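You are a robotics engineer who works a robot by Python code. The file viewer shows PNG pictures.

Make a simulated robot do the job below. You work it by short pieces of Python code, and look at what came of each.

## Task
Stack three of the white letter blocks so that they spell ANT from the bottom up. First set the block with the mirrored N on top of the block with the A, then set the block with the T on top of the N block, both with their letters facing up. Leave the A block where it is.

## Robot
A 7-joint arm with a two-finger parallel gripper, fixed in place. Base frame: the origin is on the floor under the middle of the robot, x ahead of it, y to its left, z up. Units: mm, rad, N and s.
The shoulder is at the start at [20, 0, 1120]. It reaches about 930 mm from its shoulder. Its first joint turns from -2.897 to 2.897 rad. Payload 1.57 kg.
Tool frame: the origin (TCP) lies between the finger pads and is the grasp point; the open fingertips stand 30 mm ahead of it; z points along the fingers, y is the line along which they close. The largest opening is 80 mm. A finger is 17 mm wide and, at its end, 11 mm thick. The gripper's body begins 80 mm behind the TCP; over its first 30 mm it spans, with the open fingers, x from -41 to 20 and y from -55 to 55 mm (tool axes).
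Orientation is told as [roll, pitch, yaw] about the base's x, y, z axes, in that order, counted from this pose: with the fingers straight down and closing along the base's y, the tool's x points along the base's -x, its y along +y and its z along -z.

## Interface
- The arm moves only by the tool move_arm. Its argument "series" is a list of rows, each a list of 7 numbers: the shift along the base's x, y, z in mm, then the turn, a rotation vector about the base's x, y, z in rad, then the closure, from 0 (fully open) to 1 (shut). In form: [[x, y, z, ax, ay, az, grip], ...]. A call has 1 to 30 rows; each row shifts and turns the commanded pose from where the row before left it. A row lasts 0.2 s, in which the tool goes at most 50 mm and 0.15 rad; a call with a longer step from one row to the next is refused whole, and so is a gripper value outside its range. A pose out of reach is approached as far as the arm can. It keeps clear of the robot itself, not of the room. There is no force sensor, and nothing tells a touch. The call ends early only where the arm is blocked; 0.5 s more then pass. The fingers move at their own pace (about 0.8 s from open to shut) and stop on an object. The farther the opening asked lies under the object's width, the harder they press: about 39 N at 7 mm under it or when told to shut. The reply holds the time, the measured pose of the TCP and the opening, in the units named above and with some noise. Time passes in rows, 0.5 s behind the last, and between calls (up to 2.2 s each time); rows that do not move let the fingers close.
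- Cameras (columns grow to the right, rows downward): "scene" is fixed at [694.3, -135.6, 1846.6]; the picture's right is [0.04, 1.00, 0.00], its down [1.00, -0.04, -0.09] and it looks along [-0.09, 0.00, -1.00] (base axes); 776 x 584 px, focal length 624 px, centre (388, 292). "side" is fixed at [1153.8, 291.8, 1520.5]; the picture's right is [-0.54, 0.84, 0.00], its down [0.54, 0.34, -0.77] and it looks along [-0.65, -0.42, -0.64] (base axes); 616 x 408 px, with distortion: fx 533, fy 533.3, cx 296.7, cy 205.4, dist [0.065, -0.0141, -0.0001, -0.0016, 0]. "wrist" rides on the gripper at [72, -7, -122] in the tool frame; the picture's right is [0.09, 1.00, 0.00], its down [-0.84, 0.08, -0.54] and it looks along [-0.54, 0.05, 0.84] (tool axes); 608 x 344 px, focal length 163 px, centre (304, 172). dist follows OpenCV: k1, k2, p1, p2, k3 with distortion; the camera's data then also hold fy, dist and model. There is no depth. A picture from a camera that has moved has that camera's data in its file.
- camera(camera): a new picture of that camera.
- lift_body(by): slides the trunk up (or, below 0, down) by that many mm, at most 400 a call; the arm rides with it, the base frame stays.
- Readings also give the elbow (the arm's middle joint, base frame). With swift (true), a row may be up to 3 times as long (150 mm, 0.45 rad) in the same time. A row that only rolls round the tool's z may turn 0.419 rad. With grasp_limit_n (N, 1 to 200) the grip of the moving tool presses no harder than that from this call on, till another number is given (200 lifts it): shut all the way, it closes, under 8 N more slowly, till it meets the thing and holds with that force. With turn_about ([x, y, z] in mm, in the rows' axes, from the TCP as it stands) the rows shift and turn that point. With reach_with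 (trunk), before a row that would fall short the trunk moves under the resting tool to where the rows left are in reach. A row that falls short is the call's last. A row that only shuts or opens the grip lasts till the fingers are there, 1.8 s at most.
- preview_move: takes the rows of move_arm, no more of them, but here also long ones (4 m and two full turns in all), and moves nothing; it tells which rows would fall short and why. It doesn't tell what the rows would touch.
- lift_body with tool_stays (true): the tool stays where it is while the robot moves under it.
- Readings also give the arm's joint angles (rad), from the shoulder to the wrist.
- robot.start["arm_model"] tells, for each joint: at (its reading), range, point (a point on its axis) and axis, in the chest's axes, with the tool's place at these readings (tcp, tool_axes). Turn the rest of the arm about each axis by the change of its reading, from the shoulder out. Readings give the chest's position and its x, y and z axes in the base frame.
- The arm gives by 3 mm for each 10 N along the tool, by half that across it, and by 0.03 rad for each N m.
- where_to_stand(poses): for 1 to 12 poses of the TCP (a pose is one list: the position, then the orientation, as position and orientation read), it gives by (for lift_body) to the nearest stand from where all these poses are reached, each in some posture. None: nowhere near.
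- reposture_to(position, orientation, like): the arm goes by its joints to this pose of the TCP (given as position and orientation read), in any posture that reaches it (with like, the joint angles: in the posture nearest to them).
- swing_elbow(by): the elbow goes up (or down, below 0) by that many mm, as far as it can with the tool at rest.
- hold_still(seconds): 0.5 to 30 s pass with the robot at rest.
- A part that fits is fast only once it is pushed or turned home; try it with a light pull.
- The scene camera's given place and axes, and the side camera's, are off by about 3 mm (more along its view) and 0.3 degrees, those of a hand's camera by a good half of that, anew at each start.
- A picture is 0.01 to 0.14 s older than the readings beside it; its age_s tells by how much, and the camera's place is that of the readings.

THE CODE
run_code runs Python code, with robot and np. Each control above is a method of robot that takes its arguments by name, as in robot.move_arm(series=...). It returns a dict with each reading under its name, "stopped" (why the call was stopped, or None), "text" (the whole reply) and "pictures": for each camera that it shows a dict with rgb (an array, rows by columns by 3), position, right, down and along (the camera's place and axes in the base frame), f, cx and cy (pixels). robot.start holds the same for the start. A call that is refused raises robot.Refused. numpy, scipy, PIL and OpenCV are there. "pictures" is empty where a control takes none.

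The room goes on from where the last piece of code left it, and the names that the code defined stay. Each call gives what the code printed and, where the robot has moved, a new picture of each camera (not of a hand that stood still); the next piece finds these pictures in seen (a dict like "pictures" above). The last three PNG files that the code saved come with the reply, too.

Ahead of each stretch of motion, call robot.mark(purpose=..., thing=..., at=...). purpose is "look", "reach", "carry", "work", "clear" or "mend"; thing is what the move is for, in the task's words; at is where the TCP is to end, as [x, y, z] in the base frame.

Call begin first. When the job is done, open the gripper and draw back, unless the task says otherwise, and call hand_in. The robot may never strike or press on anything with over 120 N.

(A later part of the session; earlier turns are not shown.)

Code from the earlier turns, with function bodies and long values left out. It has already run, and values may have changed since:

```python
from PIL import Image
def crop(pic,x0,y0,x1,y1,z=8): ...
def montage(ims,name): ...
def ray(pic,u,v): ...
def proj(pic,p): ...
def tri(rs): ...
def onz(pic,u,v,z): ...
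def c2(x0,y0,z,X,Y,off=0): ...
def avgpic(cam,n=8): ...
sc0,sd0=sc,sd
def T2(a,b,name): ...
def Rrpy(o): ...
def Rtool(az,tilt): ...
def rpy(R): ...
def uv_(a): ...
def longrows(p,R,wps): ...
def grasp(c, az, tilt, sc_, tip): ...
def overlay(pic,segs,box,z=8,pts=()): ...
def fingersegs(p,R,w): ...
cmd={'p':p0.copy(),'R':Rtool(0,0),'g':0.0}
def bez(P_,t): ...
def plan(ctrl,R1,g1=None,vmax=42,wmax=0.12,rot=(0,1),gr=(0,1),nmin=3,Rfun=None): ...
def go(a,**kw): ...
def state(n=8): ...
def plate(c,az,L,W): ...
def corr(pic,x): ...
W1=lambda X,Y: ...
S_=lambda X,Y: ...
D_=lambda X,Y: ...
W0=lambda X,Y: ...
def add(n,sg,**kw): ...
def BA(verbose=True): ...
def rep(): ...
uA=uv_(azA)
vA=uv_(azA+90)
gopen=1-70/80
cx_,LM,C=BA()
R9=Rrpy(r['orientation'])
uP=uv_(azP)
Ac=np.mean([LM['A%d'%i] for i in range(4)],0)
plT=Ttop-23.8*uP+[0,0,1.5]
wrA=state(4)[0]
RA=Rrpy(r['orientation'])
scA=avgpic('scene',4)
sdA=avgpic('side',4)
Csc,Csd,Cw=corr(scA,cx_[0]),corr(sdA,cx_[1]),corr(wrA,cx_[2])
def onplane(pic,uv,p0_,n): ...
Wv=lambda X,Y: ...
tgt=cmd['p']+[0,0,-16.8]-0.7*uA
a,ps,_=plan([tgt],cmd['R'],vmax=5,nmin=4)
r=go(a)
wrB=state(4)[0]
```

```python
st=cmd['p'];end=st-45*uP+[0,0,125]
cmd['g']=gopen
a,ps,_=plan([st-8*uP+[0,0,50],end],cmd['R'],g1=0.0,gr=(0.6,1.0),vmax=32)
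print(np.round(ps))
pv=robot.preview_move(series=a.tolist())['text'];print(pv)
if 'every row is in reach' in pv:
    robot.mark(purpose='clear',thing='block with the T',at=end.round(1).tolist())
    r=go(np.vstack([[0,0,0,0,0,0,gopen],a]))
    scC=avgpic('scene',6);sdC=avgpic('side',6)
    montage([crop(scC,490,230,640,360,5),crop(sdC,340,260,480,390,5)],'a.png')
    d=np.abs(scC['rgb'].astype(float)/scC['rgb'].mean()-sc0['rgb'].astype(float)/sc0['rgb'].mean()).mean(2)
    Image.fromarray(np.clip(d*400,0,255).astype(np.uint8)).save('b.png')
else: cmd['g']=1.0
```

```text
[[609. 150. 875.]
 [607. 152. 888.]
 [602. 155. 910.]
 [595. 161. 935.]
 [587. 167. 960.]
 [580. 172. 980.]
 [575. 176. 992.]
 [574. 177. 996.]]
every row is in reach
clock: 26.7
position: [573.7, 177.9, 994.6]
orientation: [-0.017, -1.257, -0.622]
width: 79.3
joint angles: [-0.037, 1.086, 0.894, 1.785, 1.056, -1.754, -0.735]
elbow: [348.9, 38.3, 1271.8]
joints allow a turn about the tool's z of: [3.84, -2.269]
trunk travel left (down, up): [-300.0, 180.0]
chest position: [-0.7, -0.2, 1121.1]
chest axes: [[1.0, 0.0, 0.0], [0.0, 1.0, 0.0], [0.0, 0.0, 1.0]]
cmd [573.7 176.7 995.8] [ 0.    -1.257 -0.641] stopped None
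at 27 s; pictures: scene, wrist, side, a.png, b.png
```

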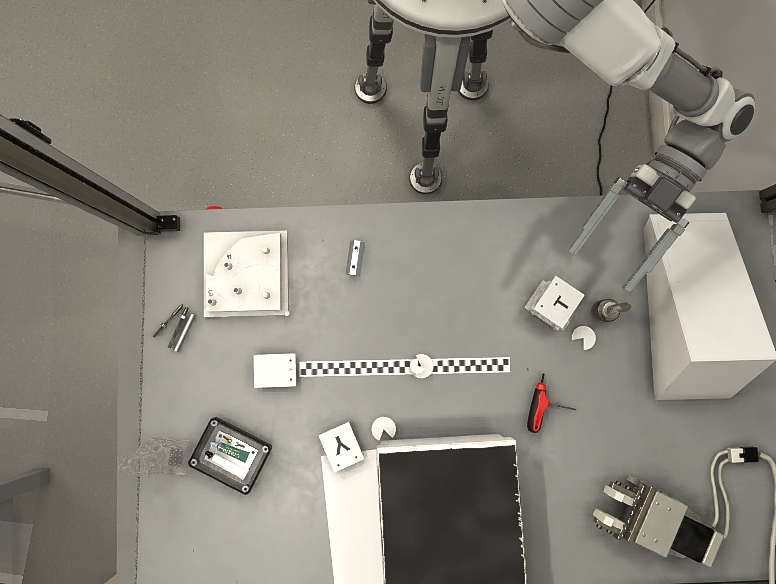

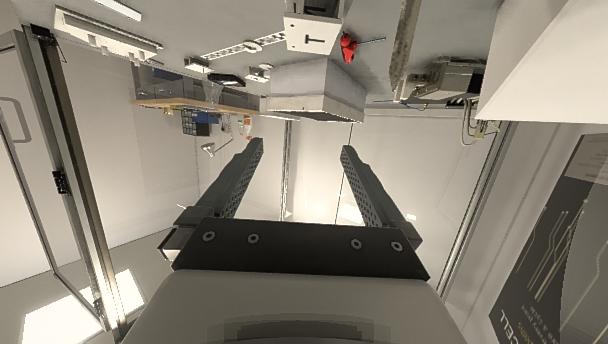

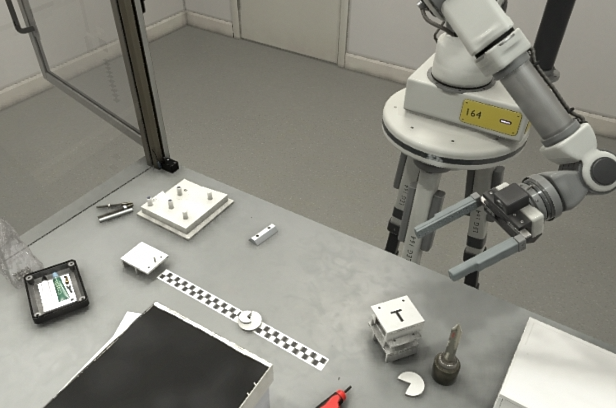

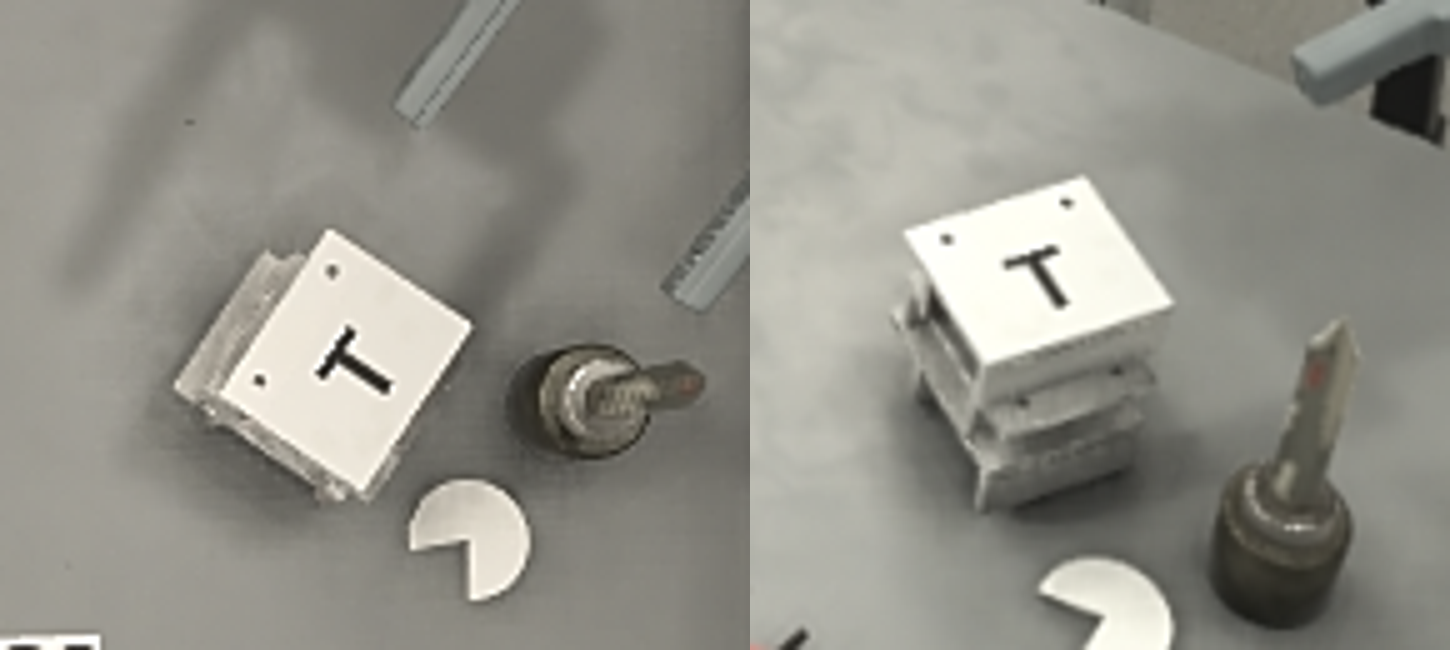

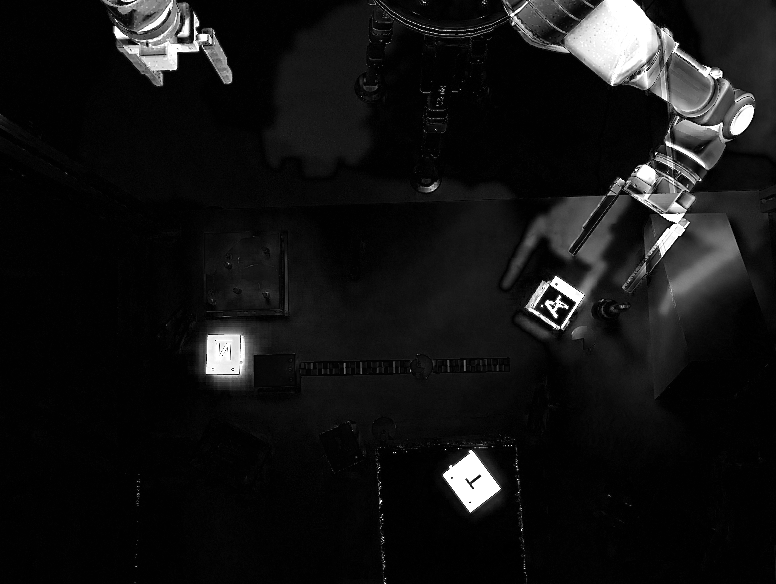

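```python
Csc,Csd=corr(scC,cx_[0]),corr(sdC,cx_[1])
for n,a_,b_ in [('T',(330,228),(1084,175)),('T',(474,326),(1175,303)),('T',(362,492),(985,364)),('T',(219,392),(903,232)),('A corner',(174,388),(890,312))]:
    p,e=tri([ray(Csc,*c2(490,230,5,*a_)),ray(Csd,*c2(340,260,5,*b_,750))]);d=p-Ac
    print(n,np.round([d@uA,d@vA,p[2]],1),np.round(e,1))
d=LM['A3']-Ac;print('A corner at start',np.round([d@uA,d@vA,LM['A3'][2]],1))
```

```text
T [-27.   33.9 870.5] [0. 0.]
T [ 27.3  33.8 871.1] [0.3 0.3]
T [ 26.9 -30.  870.2] [0. 0.]
T [-27.1 -29.4 869.1] [0.4 0.4]
A corner [-32.6 -27.4 822.1] [0.1 0.1]
A corner at start [-32.9 -27.5 823.4]
at 27 s; pictures: none, as the robot has not moved
```

Request:
hand_in()

```text
Handed in.
```

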